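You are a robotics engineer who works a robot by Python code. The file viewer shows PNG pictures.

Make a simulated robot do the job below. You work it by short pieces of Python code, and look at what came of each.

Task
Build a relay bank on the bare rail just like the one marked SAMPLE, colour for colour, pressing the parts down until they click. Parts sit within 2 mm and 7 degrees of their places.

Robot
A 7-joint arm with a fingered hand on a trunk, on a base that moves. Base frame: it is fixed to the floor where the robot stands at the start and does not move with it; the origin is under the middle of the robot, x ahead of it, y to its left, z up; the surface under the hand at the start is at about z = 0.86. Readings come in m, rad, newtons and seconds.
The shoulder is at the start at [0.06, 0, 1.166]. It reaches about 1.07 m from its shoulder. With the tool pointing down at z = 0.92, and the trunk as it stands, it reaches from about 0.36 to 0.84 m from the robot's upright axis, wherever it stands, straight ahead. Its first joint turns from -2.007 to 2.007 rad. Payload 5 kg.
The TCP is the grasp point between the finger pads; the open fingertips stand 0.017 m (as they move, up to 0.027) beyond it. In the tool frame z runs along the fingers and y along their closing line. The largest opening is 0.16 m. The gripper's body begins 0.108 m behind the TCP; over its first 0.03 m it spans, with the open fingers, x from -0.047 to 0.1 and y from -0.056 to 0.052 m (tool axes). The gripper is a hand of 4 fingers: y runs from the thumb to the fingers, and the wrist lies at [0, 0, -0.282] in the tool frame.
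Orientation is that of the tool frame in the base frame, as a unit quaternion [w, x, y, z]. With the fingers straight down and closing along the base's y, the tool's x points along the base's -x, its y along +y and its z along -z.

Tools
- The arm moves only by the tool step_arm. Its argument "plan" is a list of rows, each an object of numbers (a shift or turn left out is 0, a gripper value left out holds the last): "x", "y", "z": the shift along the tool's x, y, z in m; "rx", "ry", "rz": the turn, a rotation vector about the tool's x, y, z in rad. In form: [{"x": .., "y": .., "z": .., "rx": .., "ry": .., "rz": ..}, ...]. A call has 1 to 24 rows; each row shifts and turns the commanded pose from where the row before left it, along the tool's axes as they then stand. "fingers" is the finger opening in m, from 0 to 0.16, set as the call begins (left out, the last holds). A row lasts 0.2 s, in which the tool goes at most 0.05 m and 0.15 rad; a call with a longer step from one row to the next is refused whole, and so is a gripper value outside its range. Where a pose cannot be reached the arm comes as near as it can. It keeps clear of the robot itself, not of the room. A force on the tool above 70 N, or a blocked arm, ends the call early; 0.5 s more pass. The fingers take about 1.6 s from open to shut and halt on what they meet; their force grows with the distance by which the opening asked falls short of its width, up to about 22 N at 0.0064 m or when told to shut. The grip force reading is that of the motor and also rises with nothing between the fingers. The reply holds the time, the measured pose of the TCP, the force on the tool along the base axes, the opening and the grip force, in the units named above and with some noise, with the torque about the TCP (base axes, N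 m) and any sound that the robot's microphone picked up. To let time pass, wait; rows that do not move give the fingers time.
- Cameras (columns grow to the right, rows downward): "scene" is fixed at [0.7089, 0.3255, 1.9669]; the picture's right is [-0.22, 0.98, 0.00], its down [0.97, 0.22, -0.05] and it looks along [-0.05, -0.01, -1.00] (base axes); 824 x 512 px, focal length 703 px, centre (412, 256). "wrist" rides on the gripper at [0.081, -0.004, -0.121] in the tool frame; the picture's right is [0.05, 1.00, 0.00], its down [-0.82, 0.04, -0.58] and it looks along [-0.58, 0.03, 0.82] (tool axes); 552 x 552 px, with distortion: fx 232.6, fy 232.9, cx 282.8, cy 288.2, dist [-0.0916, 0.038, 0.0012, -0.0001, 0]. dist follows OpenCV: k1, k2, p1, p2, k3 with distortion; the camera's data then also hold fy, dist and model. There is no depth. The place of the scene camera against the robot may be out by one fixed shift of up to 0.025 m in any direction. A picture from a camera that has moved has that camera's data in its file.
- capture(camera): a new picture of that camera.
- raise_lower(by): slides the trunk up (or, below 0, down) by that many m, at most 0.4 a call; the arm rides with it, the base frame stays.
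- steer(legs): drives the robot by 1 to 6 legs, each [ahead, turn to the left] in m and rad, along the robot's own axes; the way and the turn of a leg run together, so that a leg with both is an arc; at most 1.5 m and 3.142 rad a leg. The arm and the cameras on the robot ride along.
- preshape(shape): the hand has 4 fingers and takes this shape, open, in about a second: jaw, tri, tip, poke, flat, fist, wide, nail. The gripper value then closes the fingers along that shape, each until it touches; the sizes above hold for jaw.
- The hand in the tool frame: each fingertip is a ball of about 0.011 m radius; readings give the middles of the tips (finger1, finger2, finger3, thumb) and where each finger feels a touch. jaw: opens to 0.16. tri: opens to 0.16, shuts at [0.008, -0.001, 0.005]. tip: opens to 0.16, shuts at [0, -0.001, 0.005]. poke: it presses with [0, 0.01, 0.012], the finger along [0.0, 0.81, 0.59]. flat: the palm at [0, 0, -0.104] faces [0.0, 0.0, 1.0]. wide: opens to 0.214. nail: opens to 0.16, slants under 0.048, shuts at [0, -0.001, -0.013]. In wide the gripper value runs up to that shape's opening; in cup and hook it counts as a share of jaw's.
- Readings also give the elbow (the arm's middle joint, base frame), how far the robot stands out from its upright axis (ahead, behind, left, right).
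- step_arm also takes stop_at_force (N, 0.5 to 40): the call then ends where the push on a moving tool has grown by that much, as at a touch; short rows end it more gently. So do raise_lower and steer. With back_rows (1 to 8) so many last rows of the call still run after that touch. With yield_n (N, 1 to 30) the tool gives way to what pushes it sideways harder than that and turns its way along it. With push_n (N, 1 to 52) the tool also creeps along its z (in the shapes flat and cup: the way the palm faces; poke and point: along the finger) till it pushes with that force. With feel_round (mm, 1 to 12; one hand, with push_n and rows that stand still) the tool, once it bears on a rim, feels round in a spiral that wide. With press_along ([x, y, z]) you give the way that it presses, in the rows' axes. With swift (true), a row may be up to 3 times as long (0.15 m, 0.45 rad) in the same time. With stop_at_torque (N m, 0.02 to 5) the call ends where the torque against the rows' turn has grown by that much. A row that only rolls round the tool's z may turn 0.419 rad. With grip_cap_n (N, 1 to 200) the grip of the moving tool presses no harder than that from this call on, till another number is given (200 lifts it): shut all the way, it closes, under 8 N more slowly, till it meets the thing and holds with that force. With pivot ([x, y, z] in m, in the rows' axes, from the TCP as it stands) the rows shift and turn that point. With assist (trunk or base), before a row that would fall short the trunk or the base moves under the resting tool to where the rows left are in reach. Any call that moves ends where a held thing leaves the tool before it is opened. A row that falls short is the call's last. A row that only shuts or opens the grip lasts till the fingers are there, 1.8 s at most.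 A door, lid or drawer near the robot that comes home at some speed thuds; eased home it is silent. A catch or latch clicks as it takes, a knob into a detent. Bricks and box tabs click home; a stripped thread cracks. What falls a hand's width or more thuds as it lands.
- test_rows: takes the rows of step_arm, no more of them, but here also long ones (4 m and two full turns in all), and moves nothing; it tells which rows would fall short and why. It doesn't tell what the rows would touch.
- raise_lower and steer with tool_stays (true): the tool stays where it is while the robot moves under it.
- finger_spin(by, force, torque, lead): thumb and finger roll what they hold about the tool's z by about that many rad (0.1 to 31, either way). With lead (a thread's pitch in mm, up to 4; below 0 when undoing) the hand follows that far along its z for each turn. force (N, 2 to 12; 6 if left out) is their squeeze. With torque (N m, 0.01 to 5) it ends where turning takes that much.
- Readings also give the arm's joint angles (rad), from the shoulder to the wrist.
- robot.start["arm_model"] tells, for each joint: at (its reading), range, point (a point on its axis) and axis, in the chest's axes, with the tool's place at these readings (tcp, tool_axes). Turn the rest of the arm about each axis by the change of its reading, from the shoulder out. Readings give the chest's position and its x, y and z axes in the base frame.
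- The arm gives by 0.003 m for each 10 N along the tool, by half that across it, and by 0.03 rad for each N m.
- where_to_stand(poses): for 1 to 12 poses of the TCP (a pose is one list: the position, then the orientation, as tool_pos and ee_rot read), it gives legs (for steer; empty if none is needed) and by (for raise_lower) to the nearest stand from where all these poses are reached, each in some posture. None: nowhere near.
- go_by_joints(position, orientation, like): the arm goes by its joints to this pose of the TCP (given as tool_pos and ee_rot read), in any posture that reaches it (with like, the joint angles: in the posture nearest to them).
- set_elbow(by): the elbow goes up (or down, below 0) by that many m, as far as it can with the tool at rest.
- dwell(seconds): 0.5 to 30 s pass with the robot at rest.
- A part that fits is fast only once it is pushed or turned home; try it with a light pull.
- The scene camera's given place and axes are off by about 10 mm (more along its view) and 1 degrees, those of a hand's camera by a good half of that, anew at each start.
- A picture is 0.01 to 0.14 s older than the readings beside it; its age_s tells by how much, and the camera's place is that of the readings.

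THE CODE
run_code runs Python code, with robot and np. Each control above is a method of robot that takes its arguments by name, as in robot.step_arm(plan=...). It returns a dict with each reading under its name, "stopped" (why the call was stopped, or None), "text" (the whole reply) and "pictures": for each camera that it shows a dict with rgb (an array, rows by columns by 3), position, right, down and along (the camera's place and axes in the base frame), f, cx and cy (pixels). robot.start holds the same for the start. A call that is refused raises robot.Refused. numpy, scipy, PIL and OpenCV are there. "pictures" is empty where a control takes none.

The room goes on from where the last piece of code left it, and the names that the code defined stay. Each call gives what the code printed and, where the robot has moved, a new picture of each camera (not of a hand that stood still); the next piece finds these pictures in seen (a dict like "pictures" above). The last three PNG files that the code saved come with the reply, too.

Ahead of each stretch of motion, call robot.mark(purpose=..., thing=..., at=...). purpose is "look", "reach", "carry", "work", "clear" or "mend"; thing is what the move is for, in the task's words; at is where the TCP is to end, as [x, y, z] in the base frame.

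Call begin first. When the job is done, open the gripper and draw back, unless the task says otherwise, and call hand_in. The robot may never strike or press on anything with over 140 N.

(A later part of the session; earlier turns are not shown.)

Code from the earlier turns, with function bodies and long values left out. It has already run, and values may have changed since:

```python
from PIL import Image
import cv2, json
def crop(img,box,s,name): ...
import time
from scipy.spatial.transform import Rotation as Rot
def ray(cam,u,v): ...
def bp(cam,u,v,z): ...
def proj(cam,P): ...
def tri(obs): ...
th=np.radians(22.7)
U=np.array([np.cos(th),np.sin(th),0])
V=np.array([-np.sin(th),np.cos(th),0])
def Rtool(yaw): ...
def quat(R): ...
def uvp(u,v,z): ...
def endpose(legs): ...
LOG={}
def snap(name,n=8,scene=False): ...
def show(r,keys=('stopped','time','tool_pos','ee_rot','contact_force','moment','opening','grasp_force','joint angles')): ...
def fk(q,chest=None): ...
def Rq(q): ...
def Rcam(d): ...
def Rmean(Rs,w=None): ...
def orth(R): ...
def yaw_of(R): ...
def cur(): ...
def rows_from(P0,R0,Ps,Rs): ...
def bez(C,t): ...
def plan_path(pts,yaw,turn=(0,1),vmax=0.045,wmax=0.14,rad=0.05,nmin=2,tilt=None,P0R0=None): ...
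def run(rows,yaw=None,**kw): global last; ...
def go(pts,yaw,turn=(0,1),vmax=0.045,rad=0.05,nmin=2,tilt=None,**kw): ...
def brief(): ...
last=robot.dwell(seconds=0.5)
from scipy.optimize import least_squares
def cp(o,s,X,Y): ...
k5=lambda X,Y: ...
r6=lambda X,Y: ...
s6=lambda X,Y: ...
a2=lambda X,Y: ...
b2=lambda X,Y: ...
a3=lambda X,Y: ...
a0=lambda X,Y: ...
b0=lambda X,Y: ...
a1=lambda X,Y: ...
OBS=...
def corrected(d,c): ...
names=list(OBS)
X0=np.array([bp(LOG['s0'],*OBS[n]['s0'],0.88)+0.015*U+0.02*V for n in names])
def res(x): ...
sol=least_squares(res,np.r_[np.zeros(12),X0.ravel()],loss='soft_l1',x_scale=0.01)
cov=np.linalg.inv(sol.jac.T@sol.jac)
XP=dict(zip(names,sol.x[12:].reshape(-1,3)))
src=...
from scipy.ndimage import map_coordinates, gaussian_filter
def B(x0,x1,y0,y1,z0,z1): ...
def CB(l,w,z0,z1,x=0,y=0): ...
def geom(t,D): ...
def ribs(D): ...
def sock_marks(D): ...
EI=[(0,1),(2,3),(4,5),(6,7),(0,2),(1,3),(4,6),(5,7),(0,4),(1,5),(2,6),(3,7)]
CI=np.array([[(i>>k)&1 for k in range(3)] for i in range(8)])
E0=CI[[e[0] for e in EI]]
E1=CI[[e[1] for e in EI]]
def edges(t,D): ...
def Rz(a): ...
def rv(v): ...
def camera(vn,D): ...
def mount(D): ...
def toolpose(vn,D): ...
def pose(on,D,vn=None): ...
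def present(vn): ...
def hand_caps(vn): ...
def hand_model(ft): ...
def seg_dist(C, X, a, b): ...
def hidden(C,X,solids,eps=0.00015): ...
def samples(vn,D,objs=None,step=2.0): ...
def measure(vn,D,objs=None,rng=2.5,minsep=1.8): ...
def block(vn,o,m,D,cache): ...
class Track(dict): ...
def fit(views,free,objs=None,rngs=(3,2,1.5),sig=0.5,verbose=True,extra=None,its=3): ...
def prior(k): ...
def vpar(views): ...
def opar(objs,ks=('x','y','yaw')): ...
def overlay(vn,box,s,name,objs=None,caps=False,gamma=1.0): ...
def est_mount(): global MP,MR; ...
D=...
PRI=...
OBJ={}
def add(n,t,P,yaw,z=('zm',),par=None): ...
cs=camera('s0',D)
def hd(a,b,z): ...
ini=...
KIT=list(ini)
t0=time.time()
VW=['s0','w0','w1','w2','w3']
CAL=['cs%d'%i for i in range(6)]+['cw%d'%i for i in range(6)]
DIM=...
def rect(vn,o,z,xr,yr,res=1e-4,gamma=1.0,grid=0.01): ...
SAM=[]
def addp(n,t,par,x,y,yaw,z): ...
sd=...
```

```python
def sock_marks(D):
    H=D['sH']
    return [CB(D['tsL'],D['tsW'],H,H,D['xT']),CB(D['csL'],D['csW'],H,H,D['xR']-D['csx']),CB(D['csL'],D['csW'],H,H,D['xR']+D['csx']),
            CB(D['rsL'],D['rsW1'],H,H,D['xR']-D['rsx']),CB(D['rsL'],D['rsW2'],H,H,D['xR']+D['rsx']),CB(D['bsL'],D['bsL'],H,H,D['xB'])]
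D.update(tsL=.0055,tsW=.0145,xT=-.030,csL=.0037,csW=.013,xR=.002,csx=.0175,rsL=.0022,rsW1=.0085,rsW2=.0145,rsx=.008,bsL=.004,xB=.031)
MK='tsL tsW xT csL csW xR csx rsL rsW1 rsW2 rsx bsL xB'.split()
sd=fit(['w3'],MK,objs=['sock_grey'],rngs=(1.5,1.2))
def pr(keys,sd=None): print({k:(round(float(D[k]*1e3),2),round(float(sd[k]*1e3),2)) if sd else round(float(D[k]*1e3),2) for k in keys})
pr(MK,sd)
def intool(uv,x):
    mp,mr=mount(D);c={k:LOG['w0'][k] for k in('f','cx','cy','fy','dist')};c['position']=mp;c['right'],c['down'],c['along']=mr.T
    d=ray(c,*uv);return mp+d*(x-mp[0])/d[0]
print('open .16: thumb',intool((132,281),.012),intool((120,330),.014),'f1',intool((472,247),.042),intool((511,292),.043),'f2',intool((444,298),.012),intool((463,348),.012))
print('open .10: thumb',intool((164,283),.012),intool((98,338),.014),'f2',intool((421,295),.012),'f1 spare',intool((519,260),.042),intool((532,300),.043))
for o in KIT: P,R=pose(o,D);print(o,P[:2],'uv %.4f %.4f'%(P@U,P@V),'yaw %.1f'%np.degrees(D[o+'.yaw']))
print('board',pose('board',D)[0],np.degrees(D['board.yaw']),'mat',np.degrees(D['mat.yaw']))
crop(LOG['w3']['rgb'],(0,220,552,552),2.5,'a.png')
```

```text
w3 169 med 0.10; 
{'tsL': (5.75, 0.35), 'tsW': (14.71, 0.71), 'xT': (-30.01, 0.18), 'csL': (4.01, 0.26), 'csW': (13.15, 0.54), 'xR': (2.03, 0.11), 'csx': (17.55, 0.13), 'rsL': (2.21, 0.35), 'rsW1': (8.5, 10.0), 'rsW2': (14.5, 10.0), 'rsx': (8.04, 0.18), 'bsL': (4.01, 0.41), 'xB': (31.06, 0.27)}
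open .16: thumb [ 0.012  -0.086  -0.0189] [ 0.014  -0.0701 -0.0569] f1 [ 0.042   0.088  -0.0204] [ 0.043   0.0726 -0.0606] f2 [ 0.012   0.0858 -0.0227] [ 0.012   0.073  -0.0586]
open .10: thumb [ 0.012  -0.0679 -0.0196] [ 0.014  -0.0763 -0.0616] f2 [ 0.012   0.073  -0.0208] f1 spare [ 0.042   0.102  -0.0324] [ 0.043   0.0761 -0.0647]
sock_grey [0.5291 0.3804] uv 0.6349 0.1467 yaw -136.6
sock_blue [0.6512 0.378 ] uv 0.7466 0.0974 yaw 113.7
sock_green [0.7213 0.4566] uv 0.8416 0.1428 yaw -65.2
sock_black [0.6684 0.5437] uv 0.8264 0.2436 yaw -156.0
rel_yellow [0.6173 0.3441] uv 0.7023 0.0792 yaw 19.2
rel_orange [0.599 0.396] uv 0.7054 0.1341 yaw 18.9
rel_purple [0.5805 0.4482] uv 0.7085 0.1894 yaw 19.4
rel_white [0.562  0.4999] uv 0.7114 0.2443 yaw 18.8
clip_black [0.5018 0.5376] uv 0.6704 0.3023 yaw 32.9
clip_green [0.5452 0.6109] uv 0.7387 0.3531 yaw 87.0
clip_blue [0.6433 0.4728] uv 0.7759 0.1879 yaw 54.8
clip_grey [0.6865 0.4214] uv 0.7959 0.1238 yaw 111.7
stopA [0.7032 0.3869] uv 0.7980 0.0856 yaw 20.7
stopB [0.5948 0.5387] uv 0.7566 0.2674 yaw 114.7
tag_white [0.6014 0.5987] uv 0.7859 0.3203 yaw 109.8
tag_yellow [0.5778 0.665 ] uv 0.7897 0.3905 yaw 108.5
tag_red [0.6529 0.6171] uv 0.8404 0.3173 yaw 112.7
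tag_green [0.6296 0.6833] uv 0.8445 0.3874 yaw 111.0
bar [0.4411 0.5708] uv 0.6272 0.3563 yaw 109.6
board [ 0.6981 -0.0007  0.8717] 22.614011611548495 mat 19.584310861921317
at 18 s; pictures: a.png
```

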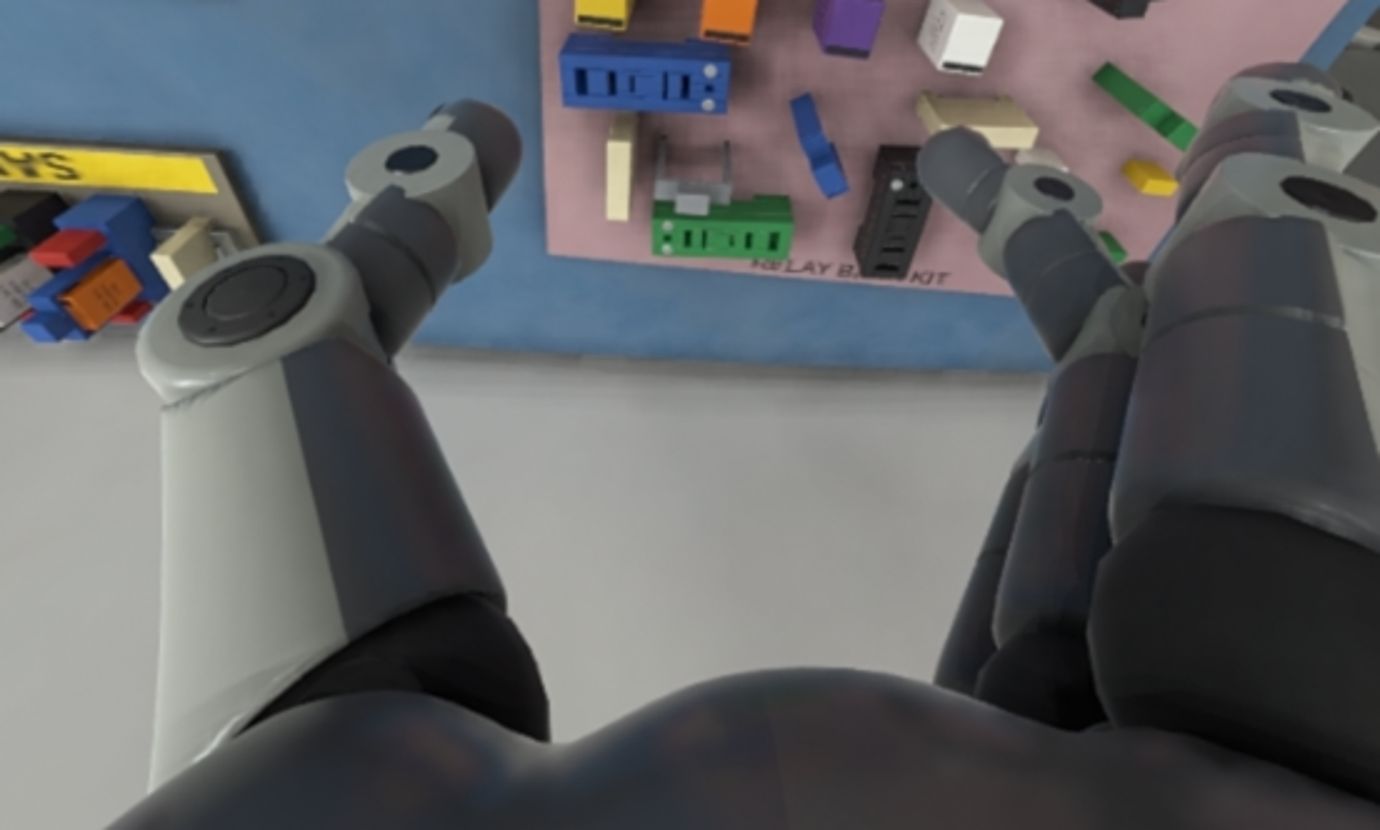

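```python
_geom=geom
def geom(t,D):
    if t=='box': return [CB(D['xL'],D['xW'],0,D['xH'])],[]
    return _geom(t,D)
cs=camera('s0',D);D['zt']=D['zm']-0.013
c4=lambda X,Y:cp((100,0),4,X,Y)
pa,pb=bp(cs,*c4(262,658),D['zt']),bp(cs,*c4(555,598),D['zt']);print(pa@U,pa@V,pb@U,pb@V)
LOG['s1']=dict(LOG['s0']);LOG['s1'].pop('_f',None);LOG['s1']['rgb']=robot.capture(camera='scene')['pictures']['scene']['rgb']
D.update(xL=.12,xW=np.linalg.norm(pa-pb),xH=.075);add('box','box',(pa+pb)/2-U*.06,np.arctan2(*(pb-pa)[1::-1])-np.pi/2,z=('zt',))
LOG['s1']['objs']=['box'];LOG['w0']['objs']+=['box']
sd=fit(['s1','w0'],opar(['box'])+['xL','xW','xH'],objs=['box'],rngs=(5,3,2));pr(sd,sd)
P,R=pose('box',D);print('far face u',P@U+D['xL']/2,'v',P@V-D['xW']/2,P@V+D['xW']/2,'top',P[2]+D['xH'],np.degrees(D['box.yaw']))
a=overlay('s1',(120,35,260,175),5,None);b=overlay('w0',(190,100,330,240),5,None,objs=['box']);Image.fromarray(np.hstack([a,b])).save('a.png')
FT={'f':np.array([[0.122,0.102,-0.032,0.076,-0.065],[0.090,0.087,-0.0215,0.073,-0.059],[0.062,0.073,-0.021,0.075,-0.06],[0.011,0.032,-0.012,0.055,-0.046]])[::-1],
    't':np.array([[0.093,0.086,-0.019,0.070,-0.057],[0.064,0.068,-0.0196,0.076,-0.0616],[0.013,0.028,-0.016,0.052,-0.05]])[::-1]}
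def hand_model(ft):
    caps=[]
    for i,t in enumerate(np.array(ft)):
        sg=-1 if i==3 else 1;T=FT['t' if i==3 else 'f'];k=[np.interp(abs(t[1]),T[:,0],T[:,j]) for j in range(1,5)]
        k2=np.array([t[0],sg*k[0],k[1]]);k1=np.array([t[0],sg*k[2],k[3]]);base=np.array([t[0],sg*.035,-.115])
        caps+=[(base,k1,.016),(k1,k1+[1e-5,0,0],.018),(k1,k2,.0125),(k2-[.005,0,0],k2+[.005,0,0],.0135),(k2,t,.0112)]
    return caps
def tips(op,shape='tip'):
    y=op/2+.011;sp=lambda x:[x,.122,-.012];w=lambda x:[x,y,.0058]
    return np.array([w(.03) if shape in('jaw','tri') else sp(.03),w(0),w(-.03) if shape=='jaw' else sp(-.03),[0,-y-.002,.004]])
def clearance(P,R,op,objs,shape='tip',n=3):
    caps=hand_model(tips(op,shape))+[(np.array([.06,0,-.135]),np.array([.085,0,-.125]),.028)]
    X=np.vstack([np.linspace(a,b,8) for a,b,r in caps]);rr=np.repeat([c[2] for c in caps],8);Xw=X@R.T+P;out=[]
    for o in objs:
        Po,Ro=pose(o,D);L=(Xw-Po)@Ro;best=(9,0)
        for lo,hi in np.array(geom(OBJ[o]['t'],D)[0]):
            d=np.linalg.norm(np.maximum(0,np.maximum(lo-L,L-hi)),axis=1)-rr;k=d.argmin();best=min(best,(d[k],k//40))
        out.append((round(float(best[0])*1e3,1),o,['f1','f2','f3','th','cam'][best[1]]))
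    return sorted(out)[:n]
for s in ['sock_blue','sock_black','sock_green','sock_grey']:
    P,R=pose(s,D)
    for g in (-90,90):
        gam=D[s+'.yaw']+np.radians(g);print(s,'fingers at','screws' if g<0 else 'tag',round(np.degrees(gam)),clearance(P+[0,0,.023],Rtool(gam),.092,[o for o in KIT if o!=s]))
Pb,Rb=pose('board',D)
for i in range(4):
    print('K',i+1,[clearance(Pb+Rb@[0,(1.5-i)*.05,.025],Rtool(D['board.yaw']+np.radians(g)),.092,['box']+SAM,n=1) for g in (-90,90)])
```

```text
0.5187439172634165 -0.2999473858716222 0.5157523426388981 -0.18471951883468743
s1 222 med 0.20; w0 106 med 0.18; 
{'box.x': (516.57, 0.1), 'box.y': (-48.03, 0.1), 'box.yaw': (412.5, 1.66), 'xL': (120.59, 0.22), 'xW': (117.5, 0.15), 'xH': (75.87, 0.31)}
far face u 0.5183174788241409 v -0.3024102696534252 -0.1849081183988397 top 0.9381049421534196 23.634558777510694
sock_blue fingers at screws 24 [(-9.9, 'clip_blue', 'f3'), (3.5, 'rel_white', 'f1'), (4.0, 'rel_purple', 'f1')]
sock_blue fingers at tag 204 [(3.5, 'clip_blue', 'th'), (13.6, 'rel_purple', 'th'), (15.5, 'rel_orange', 'th')]
sock_black fingers at screws -246 [(-10.5, 'stopB', 'f2'), (-0.3, 'rel_purple', 'f1'), (4.3, 'rel_white', 'f3')]
sock_black fingers at tag -66 [(-10.3, 'stopB', 'th'), (24.9, 'rel_white', 'th'), (29.6, 'clip_blue', 'th')]
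sock_green fingers at screws -155 [(5.5, 'stopA', 'f2'), (14.7, 'sock_black', 'th'), (28.1, 'clip_blue', 'th')]
sock_green fingers at tag 25 [(-0.1, 'sock_black', 'f1'), (4.3, 'stopA', 'th'), (29.8, 'clip_blue', 'f2')]
sock_grey fingers at screws -227 [(-2.3, 'rel_purple', 'th'), (8.1, 'rel_orange', 'th'), (34.2, 'sock_blue', 'th')]
sock_grey fingers at tag -47 [(-2.4, 'rel_purple', 'f2'), (0.4, 'clip_blue', 'f3'), (9.1, 'rel_white', 'f1')]
K 1 [[(38.0, 'box', 'th')], [(-7.4, 'box', 'f1')]]
K 2 [[(37.2, 'box', 'th')], [(-8.3, 'box', 'f1')]]
K 3 [[(36.4, 'box', 'th')], [(-8.1, 'box', 'f3')]]
K 4 [[(51.5, 'box', 'th')], [(2.5, 'box', 'f3')]]
at 18 s; pictures: a.png
```

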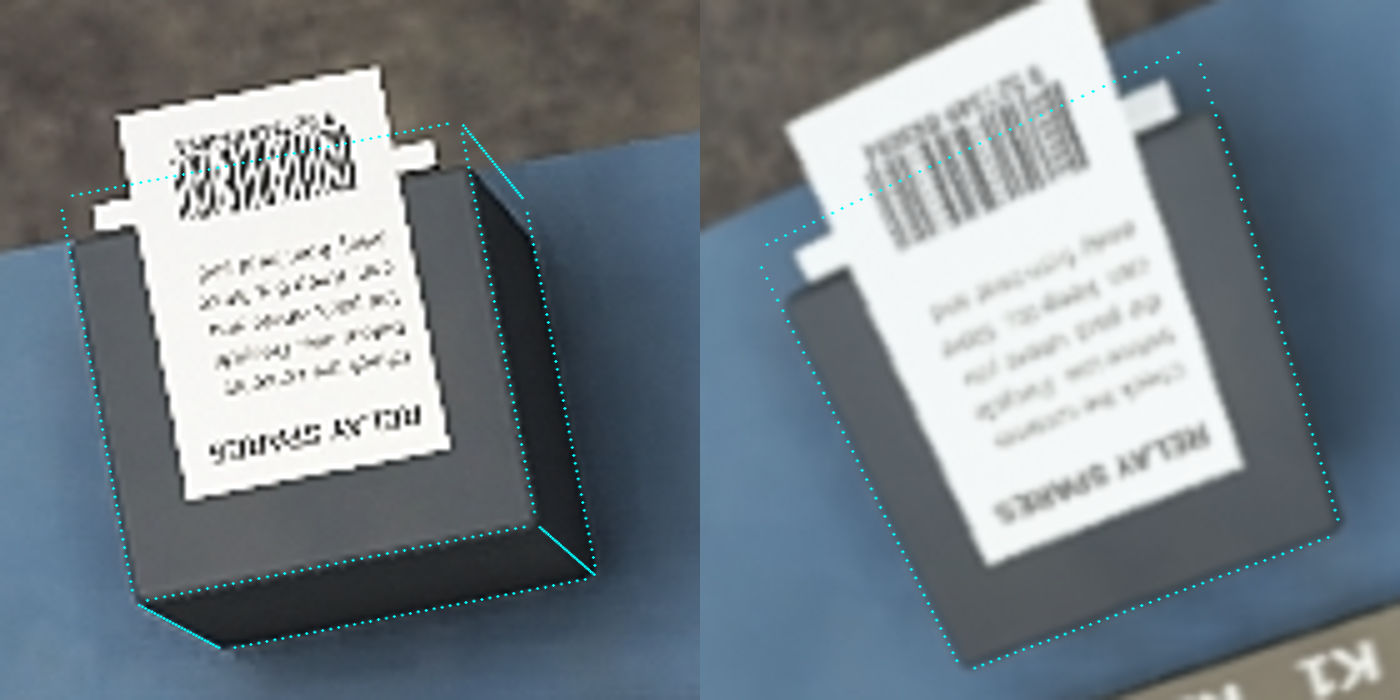

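```python
D['xL']=0.102;D['box.x']+=0.0093*np.cos(D['box.yaw']);D['box.y']+=0.0093*np.sin(D['box.yaw'])
import itertools
def search(s,g,op,gone,hs,dxs,dyaws,pitches,shape='tip',top=3,dys=(0,)):
    P,R=pose(s,D);objs=[o for o in KIT if o!=s and o not in gone and np.linalg.norm(pose(o,D)[0]-P)<0.2];res=[]
    for h,dx,dyaw,pt,dy in itertools.product(hs,dxs,dyaws,pitches,dys):
        gam=D[s+'.yaw']+np.radians(g+dyaw);R0=Rtool(gam);Rt=R0@rv([0,np.radians(pt),0])
        Pp=P+[0,0,h]+R0[:,0]*dx+R0[:,1]*dy-Rt[:,2]*0.005
        c=clearance(Pp,Rt,op,objs+['mat'],shape,n=2);res.append((c[0][0]-0.03*abs(pt)-0.1*abs(dyaw)-100*abs(dx),h,dx,dyaw,pt,c))
    res.sort(key=lambda r:-r[0])
    for r in res[:top]: print(s,g,r[1:])
t0=time.time()
allgone=['stopA','stopB','sock_green','sock_grey','sock_black','rel_purple','rel_white','rel_yellow','clip_grey','clip_green','clip_black']
search('sock_blue',-90,.09,[],[.02],[-.005,0,.005],[-8,-4,0,4,8],[-30,-20,-10,0,10,20,30])
search('sock_blue',-90,.09,allgone,[.02],[-.005,0,.005],[-8,-4,0,4,8],[-30,-20,-10,0,10,20,30])
for g in (0,180): search('sock_blue',g,.038,['stopA','stopB'],[.02],[-.012,-.009,0,.009,.012],[0],[-20,0,20],top=1)
search('sock_grey',-90,.09,[],[.02],[-.005,0,.005],[-4,0,4],[-20,0,20])
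for g in (0,180): search('sock_grey',g,.04,[],[.02],[0],[0],[0],top=1);search('sock_grey',g,.04,[],[.018],[0],[0],[0],'jaw',top=1)
search('sock_black',-90,.09,['stopB'],[.02],[-.004,0,.004],[-3,0,3],[0])
for g in (0,180): search('sock_black',g,.04,['stopB'],[.02],[0],[0],[0],top=1);search('sock_black',g,.04,['stopB'],[.018],[0],[0],[0],'jaw',top=1)
print(time.time()-t0)
```

```text
sock_blue -90 (0.02, 0, 8, 0, [(0.3, 'clip_blue', 'f3'), (0.9, 'rel_purple', 'f1')])
sock_blue -90 (0.02, 0.005, 8, 0, [(0.4, 'rel_purple', 'f1'), (2.2, 'clip_blue', 'f3')])
sock_blue -90 (0.02, 0.005, 0, -10, [(-0.7, 'clip_blue', 'f3'), (1.1, 'rel_purple', 'f1')])
sock_blue -90 (0.02, 0, 0, -30, [(8.1, 'mat', 'f2'), (8.5, 'clip_blue', 'f3')])
sock_blue -90 (0.02, 0.005, 0, -30, [(8.1, 'mat', 'f2'), (9.1, 'rel_orange', 'f2')])
sock_blue -90 (0.02, 0, 4, -30, [(7.9, 'rel_orange', 'f2'), (8.1, 'mat', 'f2')])
sock_blue 0 (0.02, 0, 0, -20, [(-9.1, 'rel_yellow', 'f2'), (-3.7, 'clip_grey', 'th')])
sock_blue 180 (0.02, 0, 0, 20, [(-8.5, 'rel_yellow', 'th'), (-4.5, 'clip_grey', 'f2')])
sock_grey -90 (0.02, 0.005, 0, 0, [(2.1, 'rel_purple', 'th'), (5.0, 'rel_orange', 'th')])
sock_grey -90 (0.02, 0, -4, 0, [(1.7, 'rel_purple', 'th'), (5.3, 'rel_orange', 'th')])
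sock_grey -90 (0.02, 0.005, -4, 0, [(1.8, 'rel_orange', 'th'), (5.1, 'rel_purple', 'th')])
sock_grey 0 (0.02, 0, 0, 0, [(8.0, 'mat', 'f2'), (10.3, 'rel_yellow', 'f1')])
sock_grey 0 (0.018, 0, 0, 0, [(0.0, 'rel_orange', 'f1'), (6.0, 'mat', 'f1')])
sock_grey 180 (0.02, 0, 0, 0, [(8.0, 'mat', 'f2'), (26.2, 'rel_yellow', 'th')])
sock_grey 180 (0.018, 0, 0, 0, [(6.0, 'mat', 'f1'), (25.7, 'rel_yellow', 'th')])
sock_black -90 (0.02, 0, -3, 0, [(6.1, 'rel_white', 'f1'), (6.2, 'rel_purple', 'f1')])
sock_black -90 (0.02, -0.004, 0, 0, [(4.0, 'rel_purple', 'f1'), (8.0, 'mat', 'f2')])
sock_black -90 (0.02, 0.004, -3, 0, [(2.4, 'rel_purple', 'f1'), (7.2, 'rel_white', 'f3')])
sock_black 0 (0.02, 0, 0, 0, [(-11.2, 'clip_grey', 'f3'), (0.1, 'sock_green', 'f1')])
sock_black 0 (0.018, 0, 0, 0, [(-13.5, 'clip_blue', 'f3'), (4.4, 'sock_green', 'f1')])
sock_black 180 (0.02, 0, 0, 0, [(8.0, 'mat', 'f2'), (9.2, 'tag_green', 'f3')])
sock_black 180 (0.018, 0, 0, 0, [(6.0, 'mat', 'f1'), (9.2, 'sock_green', 'th')])
0.31352782249450684
at 18 s; pictures: none, as the robot has not moved
```

```python
search('sock_blue',-90,.09,['stopB','sock_green','sock_grey','sock_black','rel_purple'],[.02],[-.004,0,.004],[0,2,4,6],[-35,-30,-25,-20,-15,-10],top=4)
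P,R=pose('sock_grey',D);gam=D['sock_grey.yaw']+np.pi
tgt=P+[0,0,.024]
robot.mark(purpose='reach',thing='grey socket',at=[round(float(x),4) for x in tgt])
go([tgt+[0,0,.045]],gam,fingers=0.046)
last=robot.dwell(seconds=0.5);print(last['fingertips'])
w=snap('w4');LOG['w4']['objs']=KIT+['mat','board']
sd=fit(['w4'],vpar(['w4']),rngs=(4,2.5,1.5));pr(sd)
im=overlay('w4',(130,130,440,400),4.5,None)
def drawtips(im,vn,box,s,r=.011):
    cam=camera(vn,D);Pt,Rt=toolpose(vn,D)
    for t in LOG[vn]['read']['fingertips']:
        X=Pt+Rt@np.array(t);d=X-cam['position'];L=np.linalg.norm(d);d/=L;e1=np.cross(d,[0,0,1.]);e1/=np.linalg.norm(e1);e2=np.cross(d,e1)
        a=np.linspace(0,2*np.pi,60);uv=proj(cam,X+r*L/np.sqrt(L*L-r*r)*(np.outer(np.cos(a),e1)+np.outer(np.sin(a),e2)))
        for x,y in (uv+.5-box[:2])*s:
            if abs(x)<5000 and abs(y)<5000: cv2.circle(im,(int(x),int(y)),1,(255,0,255),-1)
    return im
Image.fromarray(drawtips(im,'w4',np.array((130,130,440,400)),4.5)).save('a.png')
```

```text
sock_blue -90 (0.02, 0, 6, -20, [(8.0, 'mat', 'f2'), (8.6, 'clip_blue', 'f3')])
sock_blue -90 (0.02, -0.004, 6, -25, [(8.1, 'mat', 'f2'), (8.2, 'rel_white', 'f1')])
sock_blue -90 (0.02, 0, 6, -25, [(7.7, 'rel_orange', 'f2'), (8.1, 'mat', 'f2')])
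sock_blue -90 (0.02, 0.004, 4, -20, [(7.6, 'rel_white', 'f1'), (8.0, 'mat', 'f2')])
t 19.1 P [0.5295 0.3813 0.9448] yaw 43.17 tilt [ 0.0013 -0.0034] F [-0.1, -0.3, 0.9]  M [-0.02, 0.0, 0.0] op 0.0439 g 0.0 j [0.489, 0.534, 0.478, 1.915, -0.579, 0.897, -1.897]  
    ["joints allow a turn about the tool's z of: [6.283, -1.396]"]
[[0.0301, 0.124, -0.0139], [0.0003, 0.033, 0.0062], [-0.0306, 0.1231, -0.0132], [-0.0001, -0.0362, 0.0036]]
w4 1118 med 0.23; 
{'w4.a': -0.23, 'w4.b': -0.16, 'w4.c': -0.5, 'w4.d': -0.43, 'w4.e': -0.45, 'w4.f': 0.33}
at 20 s; pictures: scene, wrist, a.png
```

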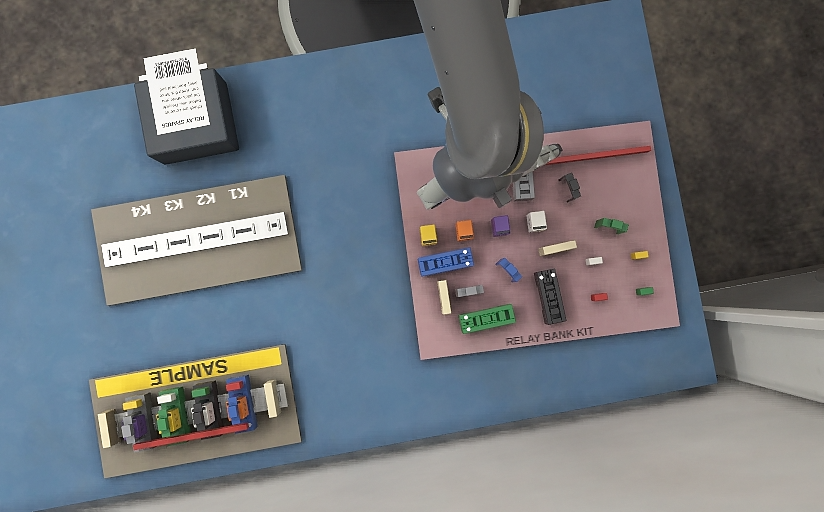

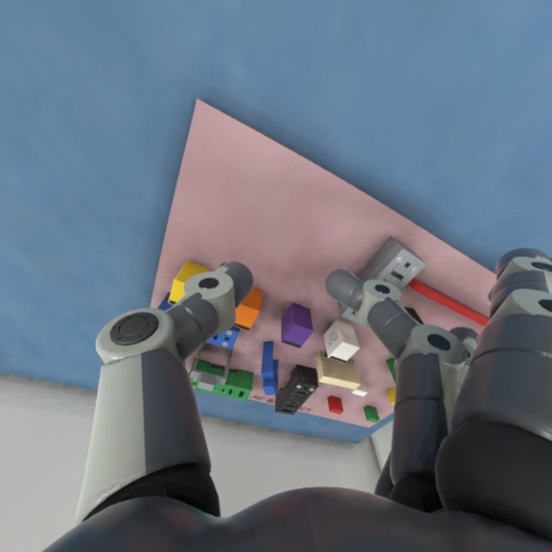

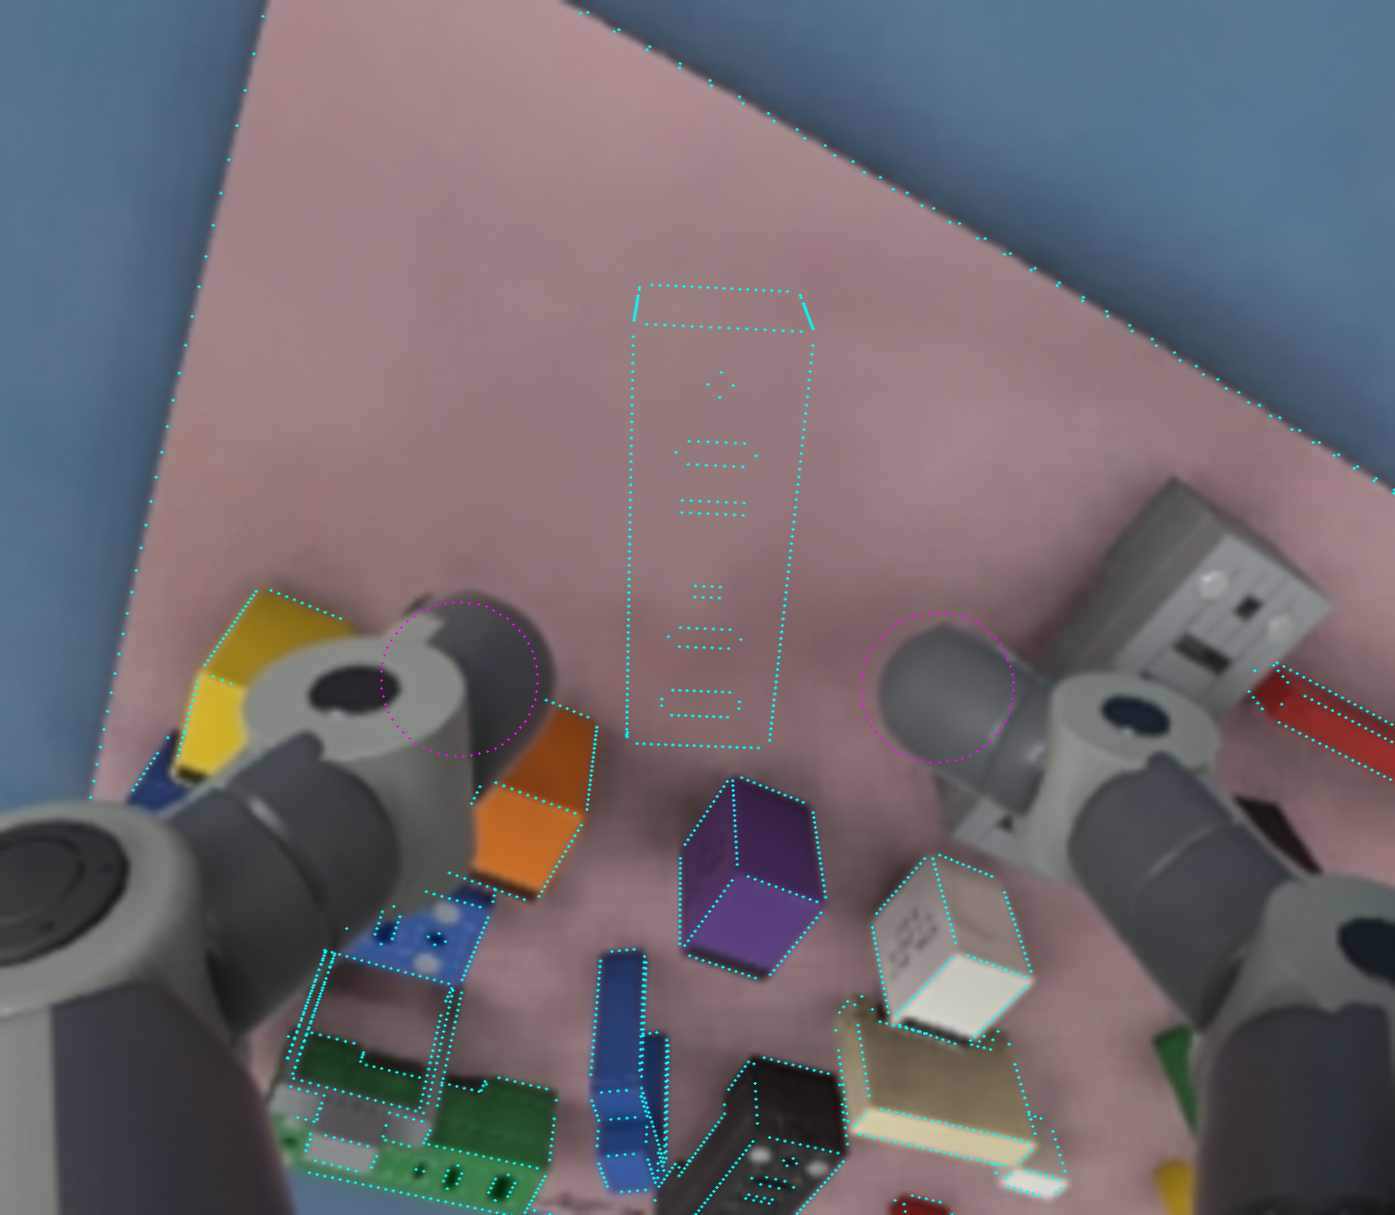

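```python
s=snap('s2',scene=True)
cam=camera('w4',D);c45=lambda X,Y:cp((130,130),4.5,X,Y)
a=bp(cam,*c45(1213,583),D['zm']+D['sH']+.001);b=bp(cam,*c45(1279,628),D['zm']+D['sH']+.001);print(a,b,np.linalg.norm(a-b))
d=b-a;psi=np.arctan2(d[1],d[0])+np.pi/2;c=(a+b)/2-0.031*np.array([np.cos(psi),np.sin(psi),0]);print(c,np.degrees(psi))
def moved(o,new,P,yaw,z=None,par=None):
    """a new instance of a part, for the views from now on"""
    add(new,OBJ[o]['t'],P,yaw,z=OBJ[o]['z'] if z is None else z,par=par)
moved('sock_grey','sock_grey2',c,psi)
NOW=[o if o!='sock_grey' else 'sock_grey2' for o in KIT]
LOG['w4']['objs']=NOW+['mat','board']
sd=fit(['w4'],vpar(['w4'])+opar(['sock_grey2']),rngs=(4,2.5,1.5));pr(sd,sd)
P,R=pose('sock_grey2',D);print(P,P@U,P@V,np.degrees(D['sock_grey2.yaw']))
LOG['s2']['objs']=NOW+['mat','board']
overlay('s2',(390,110,690,370),4,'b.png');overlay('w4',(310,220,450,350),6,'a.png')
```

```text
[0.4666 0.4449 0.9023] [0.4619 0.4622 0.9023] 0.017828357150845544
[0.4942 0.4616 0.9023] 195.1195185547629
w4 1219 med 0.22; 
{'w4.a': (-0.18, 0.16), 'w4.b': (-0.21, 0.14), 'w4.c': (-0.44, 0.09), 'w4.d': (-0.65, 0.5), 'w4.e': (-0.7, 0.64), 'w4.f': (0.17, 0.37), 'sock_grey2.x': (494.05, 0.1), 'sock_grey2.y': (463.44, 0.16), 'sock_grey2.yaw': (3427.49, 4.53)}
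[0.494  0.4634 0.8752] 0.6346203408391382 0.23688204359032697 196.38088641935332
at 20 s; pictures: b.png, a.png
```

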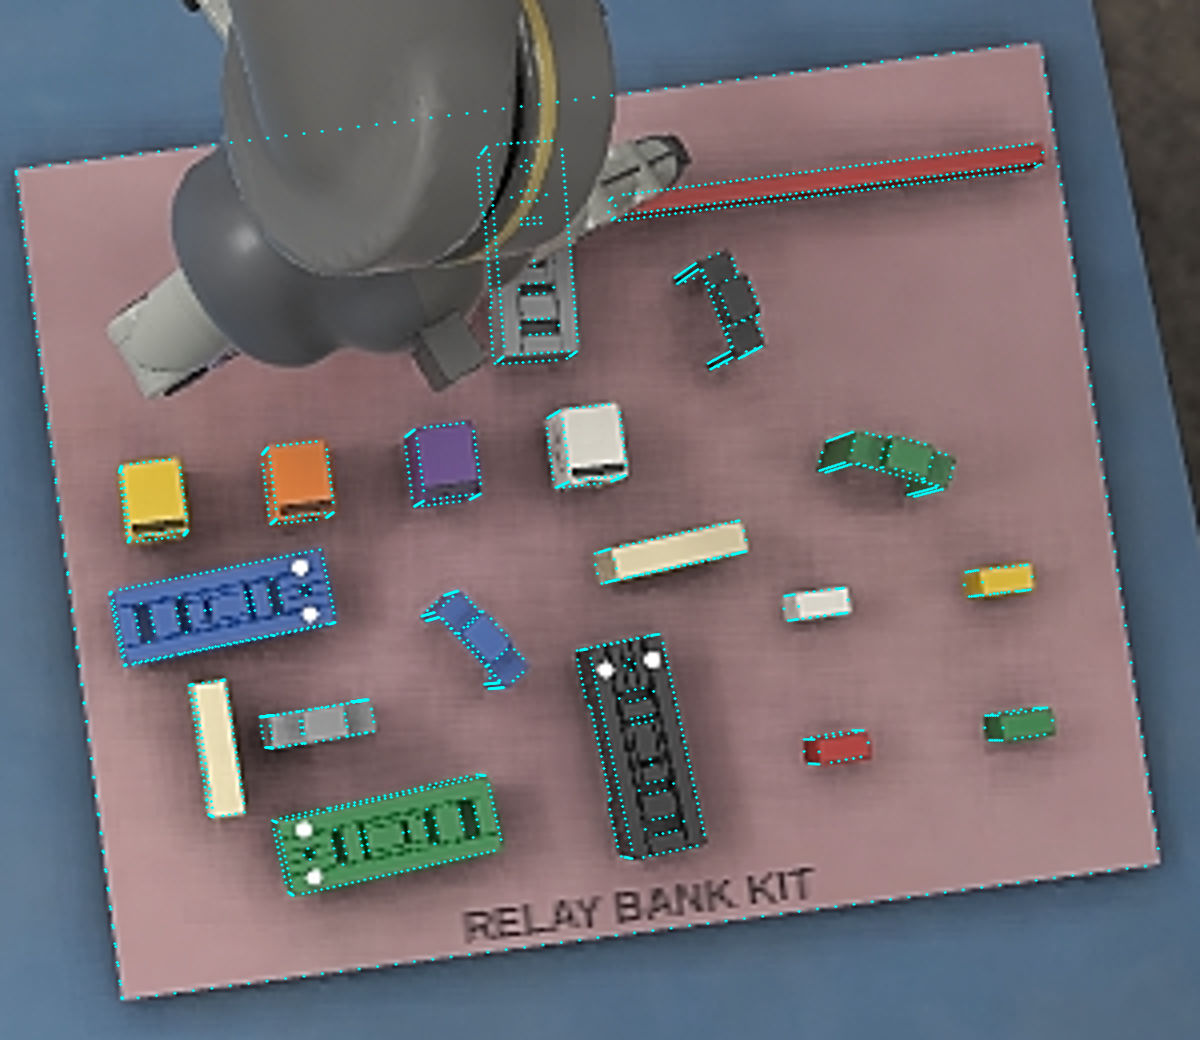

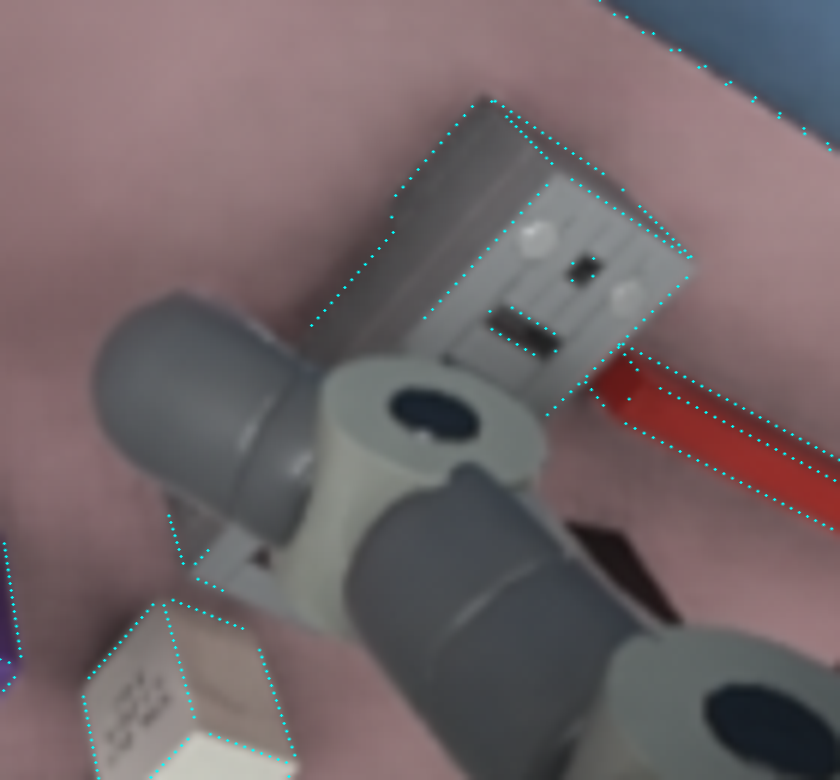

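```python
print('thumb',intool((208,283),.014),intool((133,327),.016),'f2',intool((383,289),.012),intool((438,341),.012))
print('open .16: thumb',intool((132,281),.014),intool((120,330),.016),'open .10: thumb',intool((164,283),.014),intool((98,338),.016))
a,b=intool((208,283),.014),intool((133,327),.016);c,d=intool((383,289),.012),intool((438,341),.012)
FT['t']=np.array([[0.013,0.030,-0.015,0.054,-0.05],[.0362,-a[1],a[2],-b[1],b[2]],[0.064,0.066,-0.022,0.074,-0.064],[0.093,0.084,-0.021,0.068,-0.059]])
FT['f']=np.array([[0.011,0.032,-0.012,0.056,-0.045],[.033,c[1],c[2],d[1],d[2]],[0.062,0.073,-0.021,0.075,-0.06],[0.090,0.087,-0.0215,0.073,-0.059],[0.122,0.102,-0.032,0.076,-0.065]])
def hand_model(ft):
    caps=[]
    for i,t in enumerate(np.array(ft)):
        sg=-1 if i==3 else 1;T=FT['t' if i==3 else 'f'];k=[np.interp(abs(t[1]),T[:,0],T[:,j]) for j in range(1,5)];e=.002 if i==3 else 0
        k2=np.array([t[0],sg*k[0],k[1]]);k1=np.array([t[0],sg*k[2],k[3]]);base=np.array([t[0],sg*.035,-.115])
        caps+=[(base,k1,.016+e),(k1,k1+[1e-5,0,0],.018+e),(k1,k2,.012+e),(k2-[.003,0,0],k2+[.003,0,0],.013+e),(k2,t,.011+e)]
    return caps
KIT0=KIT;KIT=NOW
for g in (0,180): search('sock_grey2',g,.04,[],[.02],[-.008,-.005,0,.005,.008],[0],[0],top=3)
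search('sock_grey2',-90,.09,[],[.02],[0],[0],[0],top=3)
```

```text
thumb [ 0.014  -0.0434 -0.0208] [ 0.016  -0.0641 -0.0568] f2 [ 0.012   0.0524 -0.0166] [ 0.012   0.0636 -0.0549]
open .16: thumb [ 0.014  -0.0838 -0.0218] [ 0.016  -0.0683 -0.0587] open .10: thumb [ 0.014  -0.0662 -0.0225] [ 0.016  -0.0743 -0.0633]
sock_grey2 0 (0.02, 0, 0, 0, [(1.7, 'bar', 'th'), (3.8, 'clip_black', 'th')])
sock_grey2 0 (0.02, 0.005, 0, 0, [(2.0, 'clip_black', 'th'), (6.0, 'bar', 'th')])
sock_grey2 0 (0.02, 0.008, 0, 0, [(1.5, 'clip_black', 'th'), (8.0, 'mat', 'th')])
sock_grey2 180 (0.02, 0.005, 0, 0, [(-0.6, 'bar', 'f2'), (2.8, 'clip_black', 'f2')])
sock_grey2 180 (0.02, 0, 0, 0, [(-1.4, 'clip_black', 'f2'), (3.3, 'bar', 'f2')])
sock_grey2 180 (0.02, 0.008, 0, 0, [(-2.3, 'bar', 'f2'), (5.5, 'clip_black', 'f2')])
sock_grey2 -90 (0.02, 0, 0, 0, [(-7.5, 'rel_white', 'th'), (8.0, 'mat', 'th')])
at 20 s; pictures: none, as the robot has not moved
```

```python
for g in (0,180): search('sock_grey2',g,.038,[],[.02,.0215],[-.004,-.002,0,.002,.004],[0],[-20,-15,-10,0,10,15,20],top=4)
P,R=pose('sock_grey2',D)
for o in ['bar','clip_black','rel_white']:
    Po,Ro=pose(o,D);print(o,R.T@(Po-P),np.degrees(D[o+'.yaw']-D['sock_grey2.yaw']))
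```

```text
sock_grey2 0 (0.0215, 0.004, 0, 15, [(5.7, 'clip_black', 'th'), (5.8, 'bar', 'th')])
sock_grey2 0 (0.0215, 0.004, 0, 20, [(5.7, 'bar', 'th'), (6.9, 'clip_black', 'th')])
sock_grey2 0 (0.02, 0.004, 0, 15, [(5.1, 'bar', 'th'), (5.5, 'clip_black', 'th')])
sock_grey2 0 (0.02, 0.004, 0, 20, [(5.0, 'bar', 'th'), (6.8, 'clip_black', 'th')])
sock_grey2 180 (0.0215, 0, 0, -20, [(4.6, 'bar', 'f2'), (5.3, 'clip_black', 'f2')])
sock_grey2 180 (0.02, 0, 0, -15, [(3.7, 'clip_black', 'f2'), (3.8, 'bar', 'f2')])
sock_grey2 180 (0.0215, 0, 0, -15, [(3.7, 'clip_black', 'f2'), (4.5, 'bar', 'f2')])
sock_grey2 180 (0.02, 0, 0, -20, [(3.8, 'bar', 'f2'), (5.3, 'clip_black', 'f2')])
bar [ 0.0205 -0.1179  0.    ] -86.82666413414947
clip_black [-0.0283 -0.0689  0.    ] -163.44026630310714
rel_white [-0.0755 -0.0158  0.    ] -177.58479160505345
at 20 s; pictures: none, as the robot has not moved
```

```python
search('sock_grey2',180,.036,[],[.0205],[0,.002,.003,.004],[0],[0],top=3,dys=(-.002,-.001,0))
P,R=pose('sock_grey2',D);gam=D['sock_grey2.yaw']-np.pi
Rt=Rtool(gam);tgt=P+[0,0,.0255]+Rt[:,0]*.003-Rt[:,1]*.001
robot.mark(purpose='reach',thing='grey socket',at=[round(float(x),4) for x in tgt])
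go([tgt+[0,0,.042]],gam,fingers=0.037)
last=robot.dwell(seconds=0.5);print(last['fingertips'])
w=snap('w5');LOG['w5']['objs']=KIT+['mat','board']
sd=fit(['w5'],vpar(['w5']),rngs=(4,2.5,1.5));pr(sd)
est_mount()
VW=['s0','w0','w1','w2','w3','w4','w5']
for k in VW: LOG[k]['objs']=[o for o in LOG[k]['objs'] if o not in SAM+['sboard','box']]
ALL=KIT0+['sock_grey2']
sd=fit(VW,opar(ALL+['mat','board'])+CAL+vpar(VW)+DIM+MK,rngs=(2,1.5));pr(CAL+DIM+MK,sd)
im=overlay('w5',(170,130,420,400),5,None)
Image.fromarray(drawtips(im,'w5',np.array((170,130,420,400)),5)).save('a.png')
print(pose('sock_grey2',D)[0],np.degrees(D['sock_grey2.yaw']),toolpose('w5',D)[0],cur()[0])
```

```text
sock_grey2 180 (0.0205, 0.003, 0, 0, [(3.1, 'bar', 'f2'), (3.4, 'clip_black', 'f2')])
sock_grey2 180 (0.0205, 0.002, 0, 0, [(2.7, 'clip_black', 'f2'), (3.8, 'bar', 'f2')])
sock_grey2 180 (0.0205, 0.003, 0, 0, [(2.5, 'bar', 'f2'), (2.8, 'clip_black', 'f2')])
t 21.4 P [0.4926 0.4616 0.9412] yaw 16.63 tilt [ 0.0045 -0.0021] F [-0.1, -0.6, 0.4]  M [0.0, 0.01, 0.05] op 0.0357 g 0.1 j [0.239, 0.531, 0.389, 1.902, -0.522, 0.89, -1.302]  
    ["joints allow a turn about the tool's z of: [6.283, -1.92]"]
[[0.0296, 0.1191, -0.0097], [0.0002, 0.0286, 0.0067], [-0.0304, 0.1171, -0.0088], [-0.0001, -0.0294, 0.0034]]
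w5 1362 med 0.22; 
{'w5.a': -1.66, 'w5.b': -0.84, 'w5.c': 0.31, 'w5.d': -1.79, 'w5.e': 0.21, 'w5.f': -1.13}
[ 0.0814 -0.0032 -0.121 ] [0.0007 0.0009 0.0009] 7
s0 2123 med 0.17; w0 406 med 0.13; w1 111 med 0.12; w2 1350 med 0.17; w3 1646 med 0.15; w4 1187 med 0.18; w5 1355 med 0.16; 
{'cs0': (-3.31, 1.94), 'cs1': (2.2, 2.09), 'cs2': (16.33, 3.7), 'cs3': (-2.74, 1.7), 'cs4': (16.47, 1.37), 'cs5': (5.72, 1.85), 'cw0': (-4.88, 0.97), 'cw1': (-0.86, 2.13), 'cw2': (-0.88, 2.86), 'cw3': (3.44, 0.7), 'cw4': (1.87, 1.22), 'cw5': (1.47, 1.56), 'sL': (80.16, 0.15), 'sW': (27.93, 0.07), 'sH': (26.13, 0.1), 'snw': (36.97, 0.72), 'snh': (6.56, 0.2), 'rL': (26.95, 0.11), 'rW': (21.48, 0.08), 'rH': (32.79, 0.12), 'tL': (18.83, 0.24), 'tW': (9.59, 0.15), 'tH': (21.06, 0.17), 'bL': (165.96, 0.5), 'bW': (7.65, 0.06), 'bH': (13.22, 0.14), 'eL': (49.61, 0.21), 'eW': (11.86, 0.11), 'eH': (35.86, 0.14), 'enw': (37.04, 1.07), 'enh': (6.92, 0.26), 'cL': (37.71, 0.15), 'cW': (11.73, 0.09), 'cH': (43.55, 0.17), 'ch': (40.92, 0.22), 'cT': (2.52, 0.13), 'ckL': (15.91, 0.23), 'ckW': (11.59, 0.19), 'ckH': (53.29, 0.17), 'mL': (321.06, 0.49), 'mW': (401.23, 0.64), 'mT': (13.5, 0.34), 'oL': (149.26, 0.26), 'oW': (299.65, 0.53), 'oT': (7.28, 0.48), 'aL': (34.73, 0.18), 'aW': (280.4, 0.54), 'aH': (7.73, 0.22), 'pitch': (50.09, 0.22), 'ey': (122.11, 0.36), 'dL': (5.53, 0.2), 'dW': (23.5, 0.45), 'dW2': (6.87, 0.61), 'zm': (874.74, 3.48), 'zb': (871.24, 3.48), 'tsL': (5.6, 0.16), 'tsW': (14.69, 0.31), 'xT': (-30.21, 0.1), 'csL': (3.91, 0.12), 'csW': (12.98, 0.24), 'xR': (1.94, 0.07), 'csx': (17.55, 0.07), 'rsL': (2.26, 0.2), 'rsW1': (8.67, 0.58), 'rsW2': (14.67, 0.57), 'rsx': (8.02, 0.1), 'bsL': (4.1, 0.2), 'xB': (31.0, 0.14)}
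[0.4949 0.4643 0.8747] 196.23593976340632 [0.4919 0.4619 0.9413] [0.4925 0.4616 0.9412]
at 22 s; pictures: scene, wrist, a.png
```

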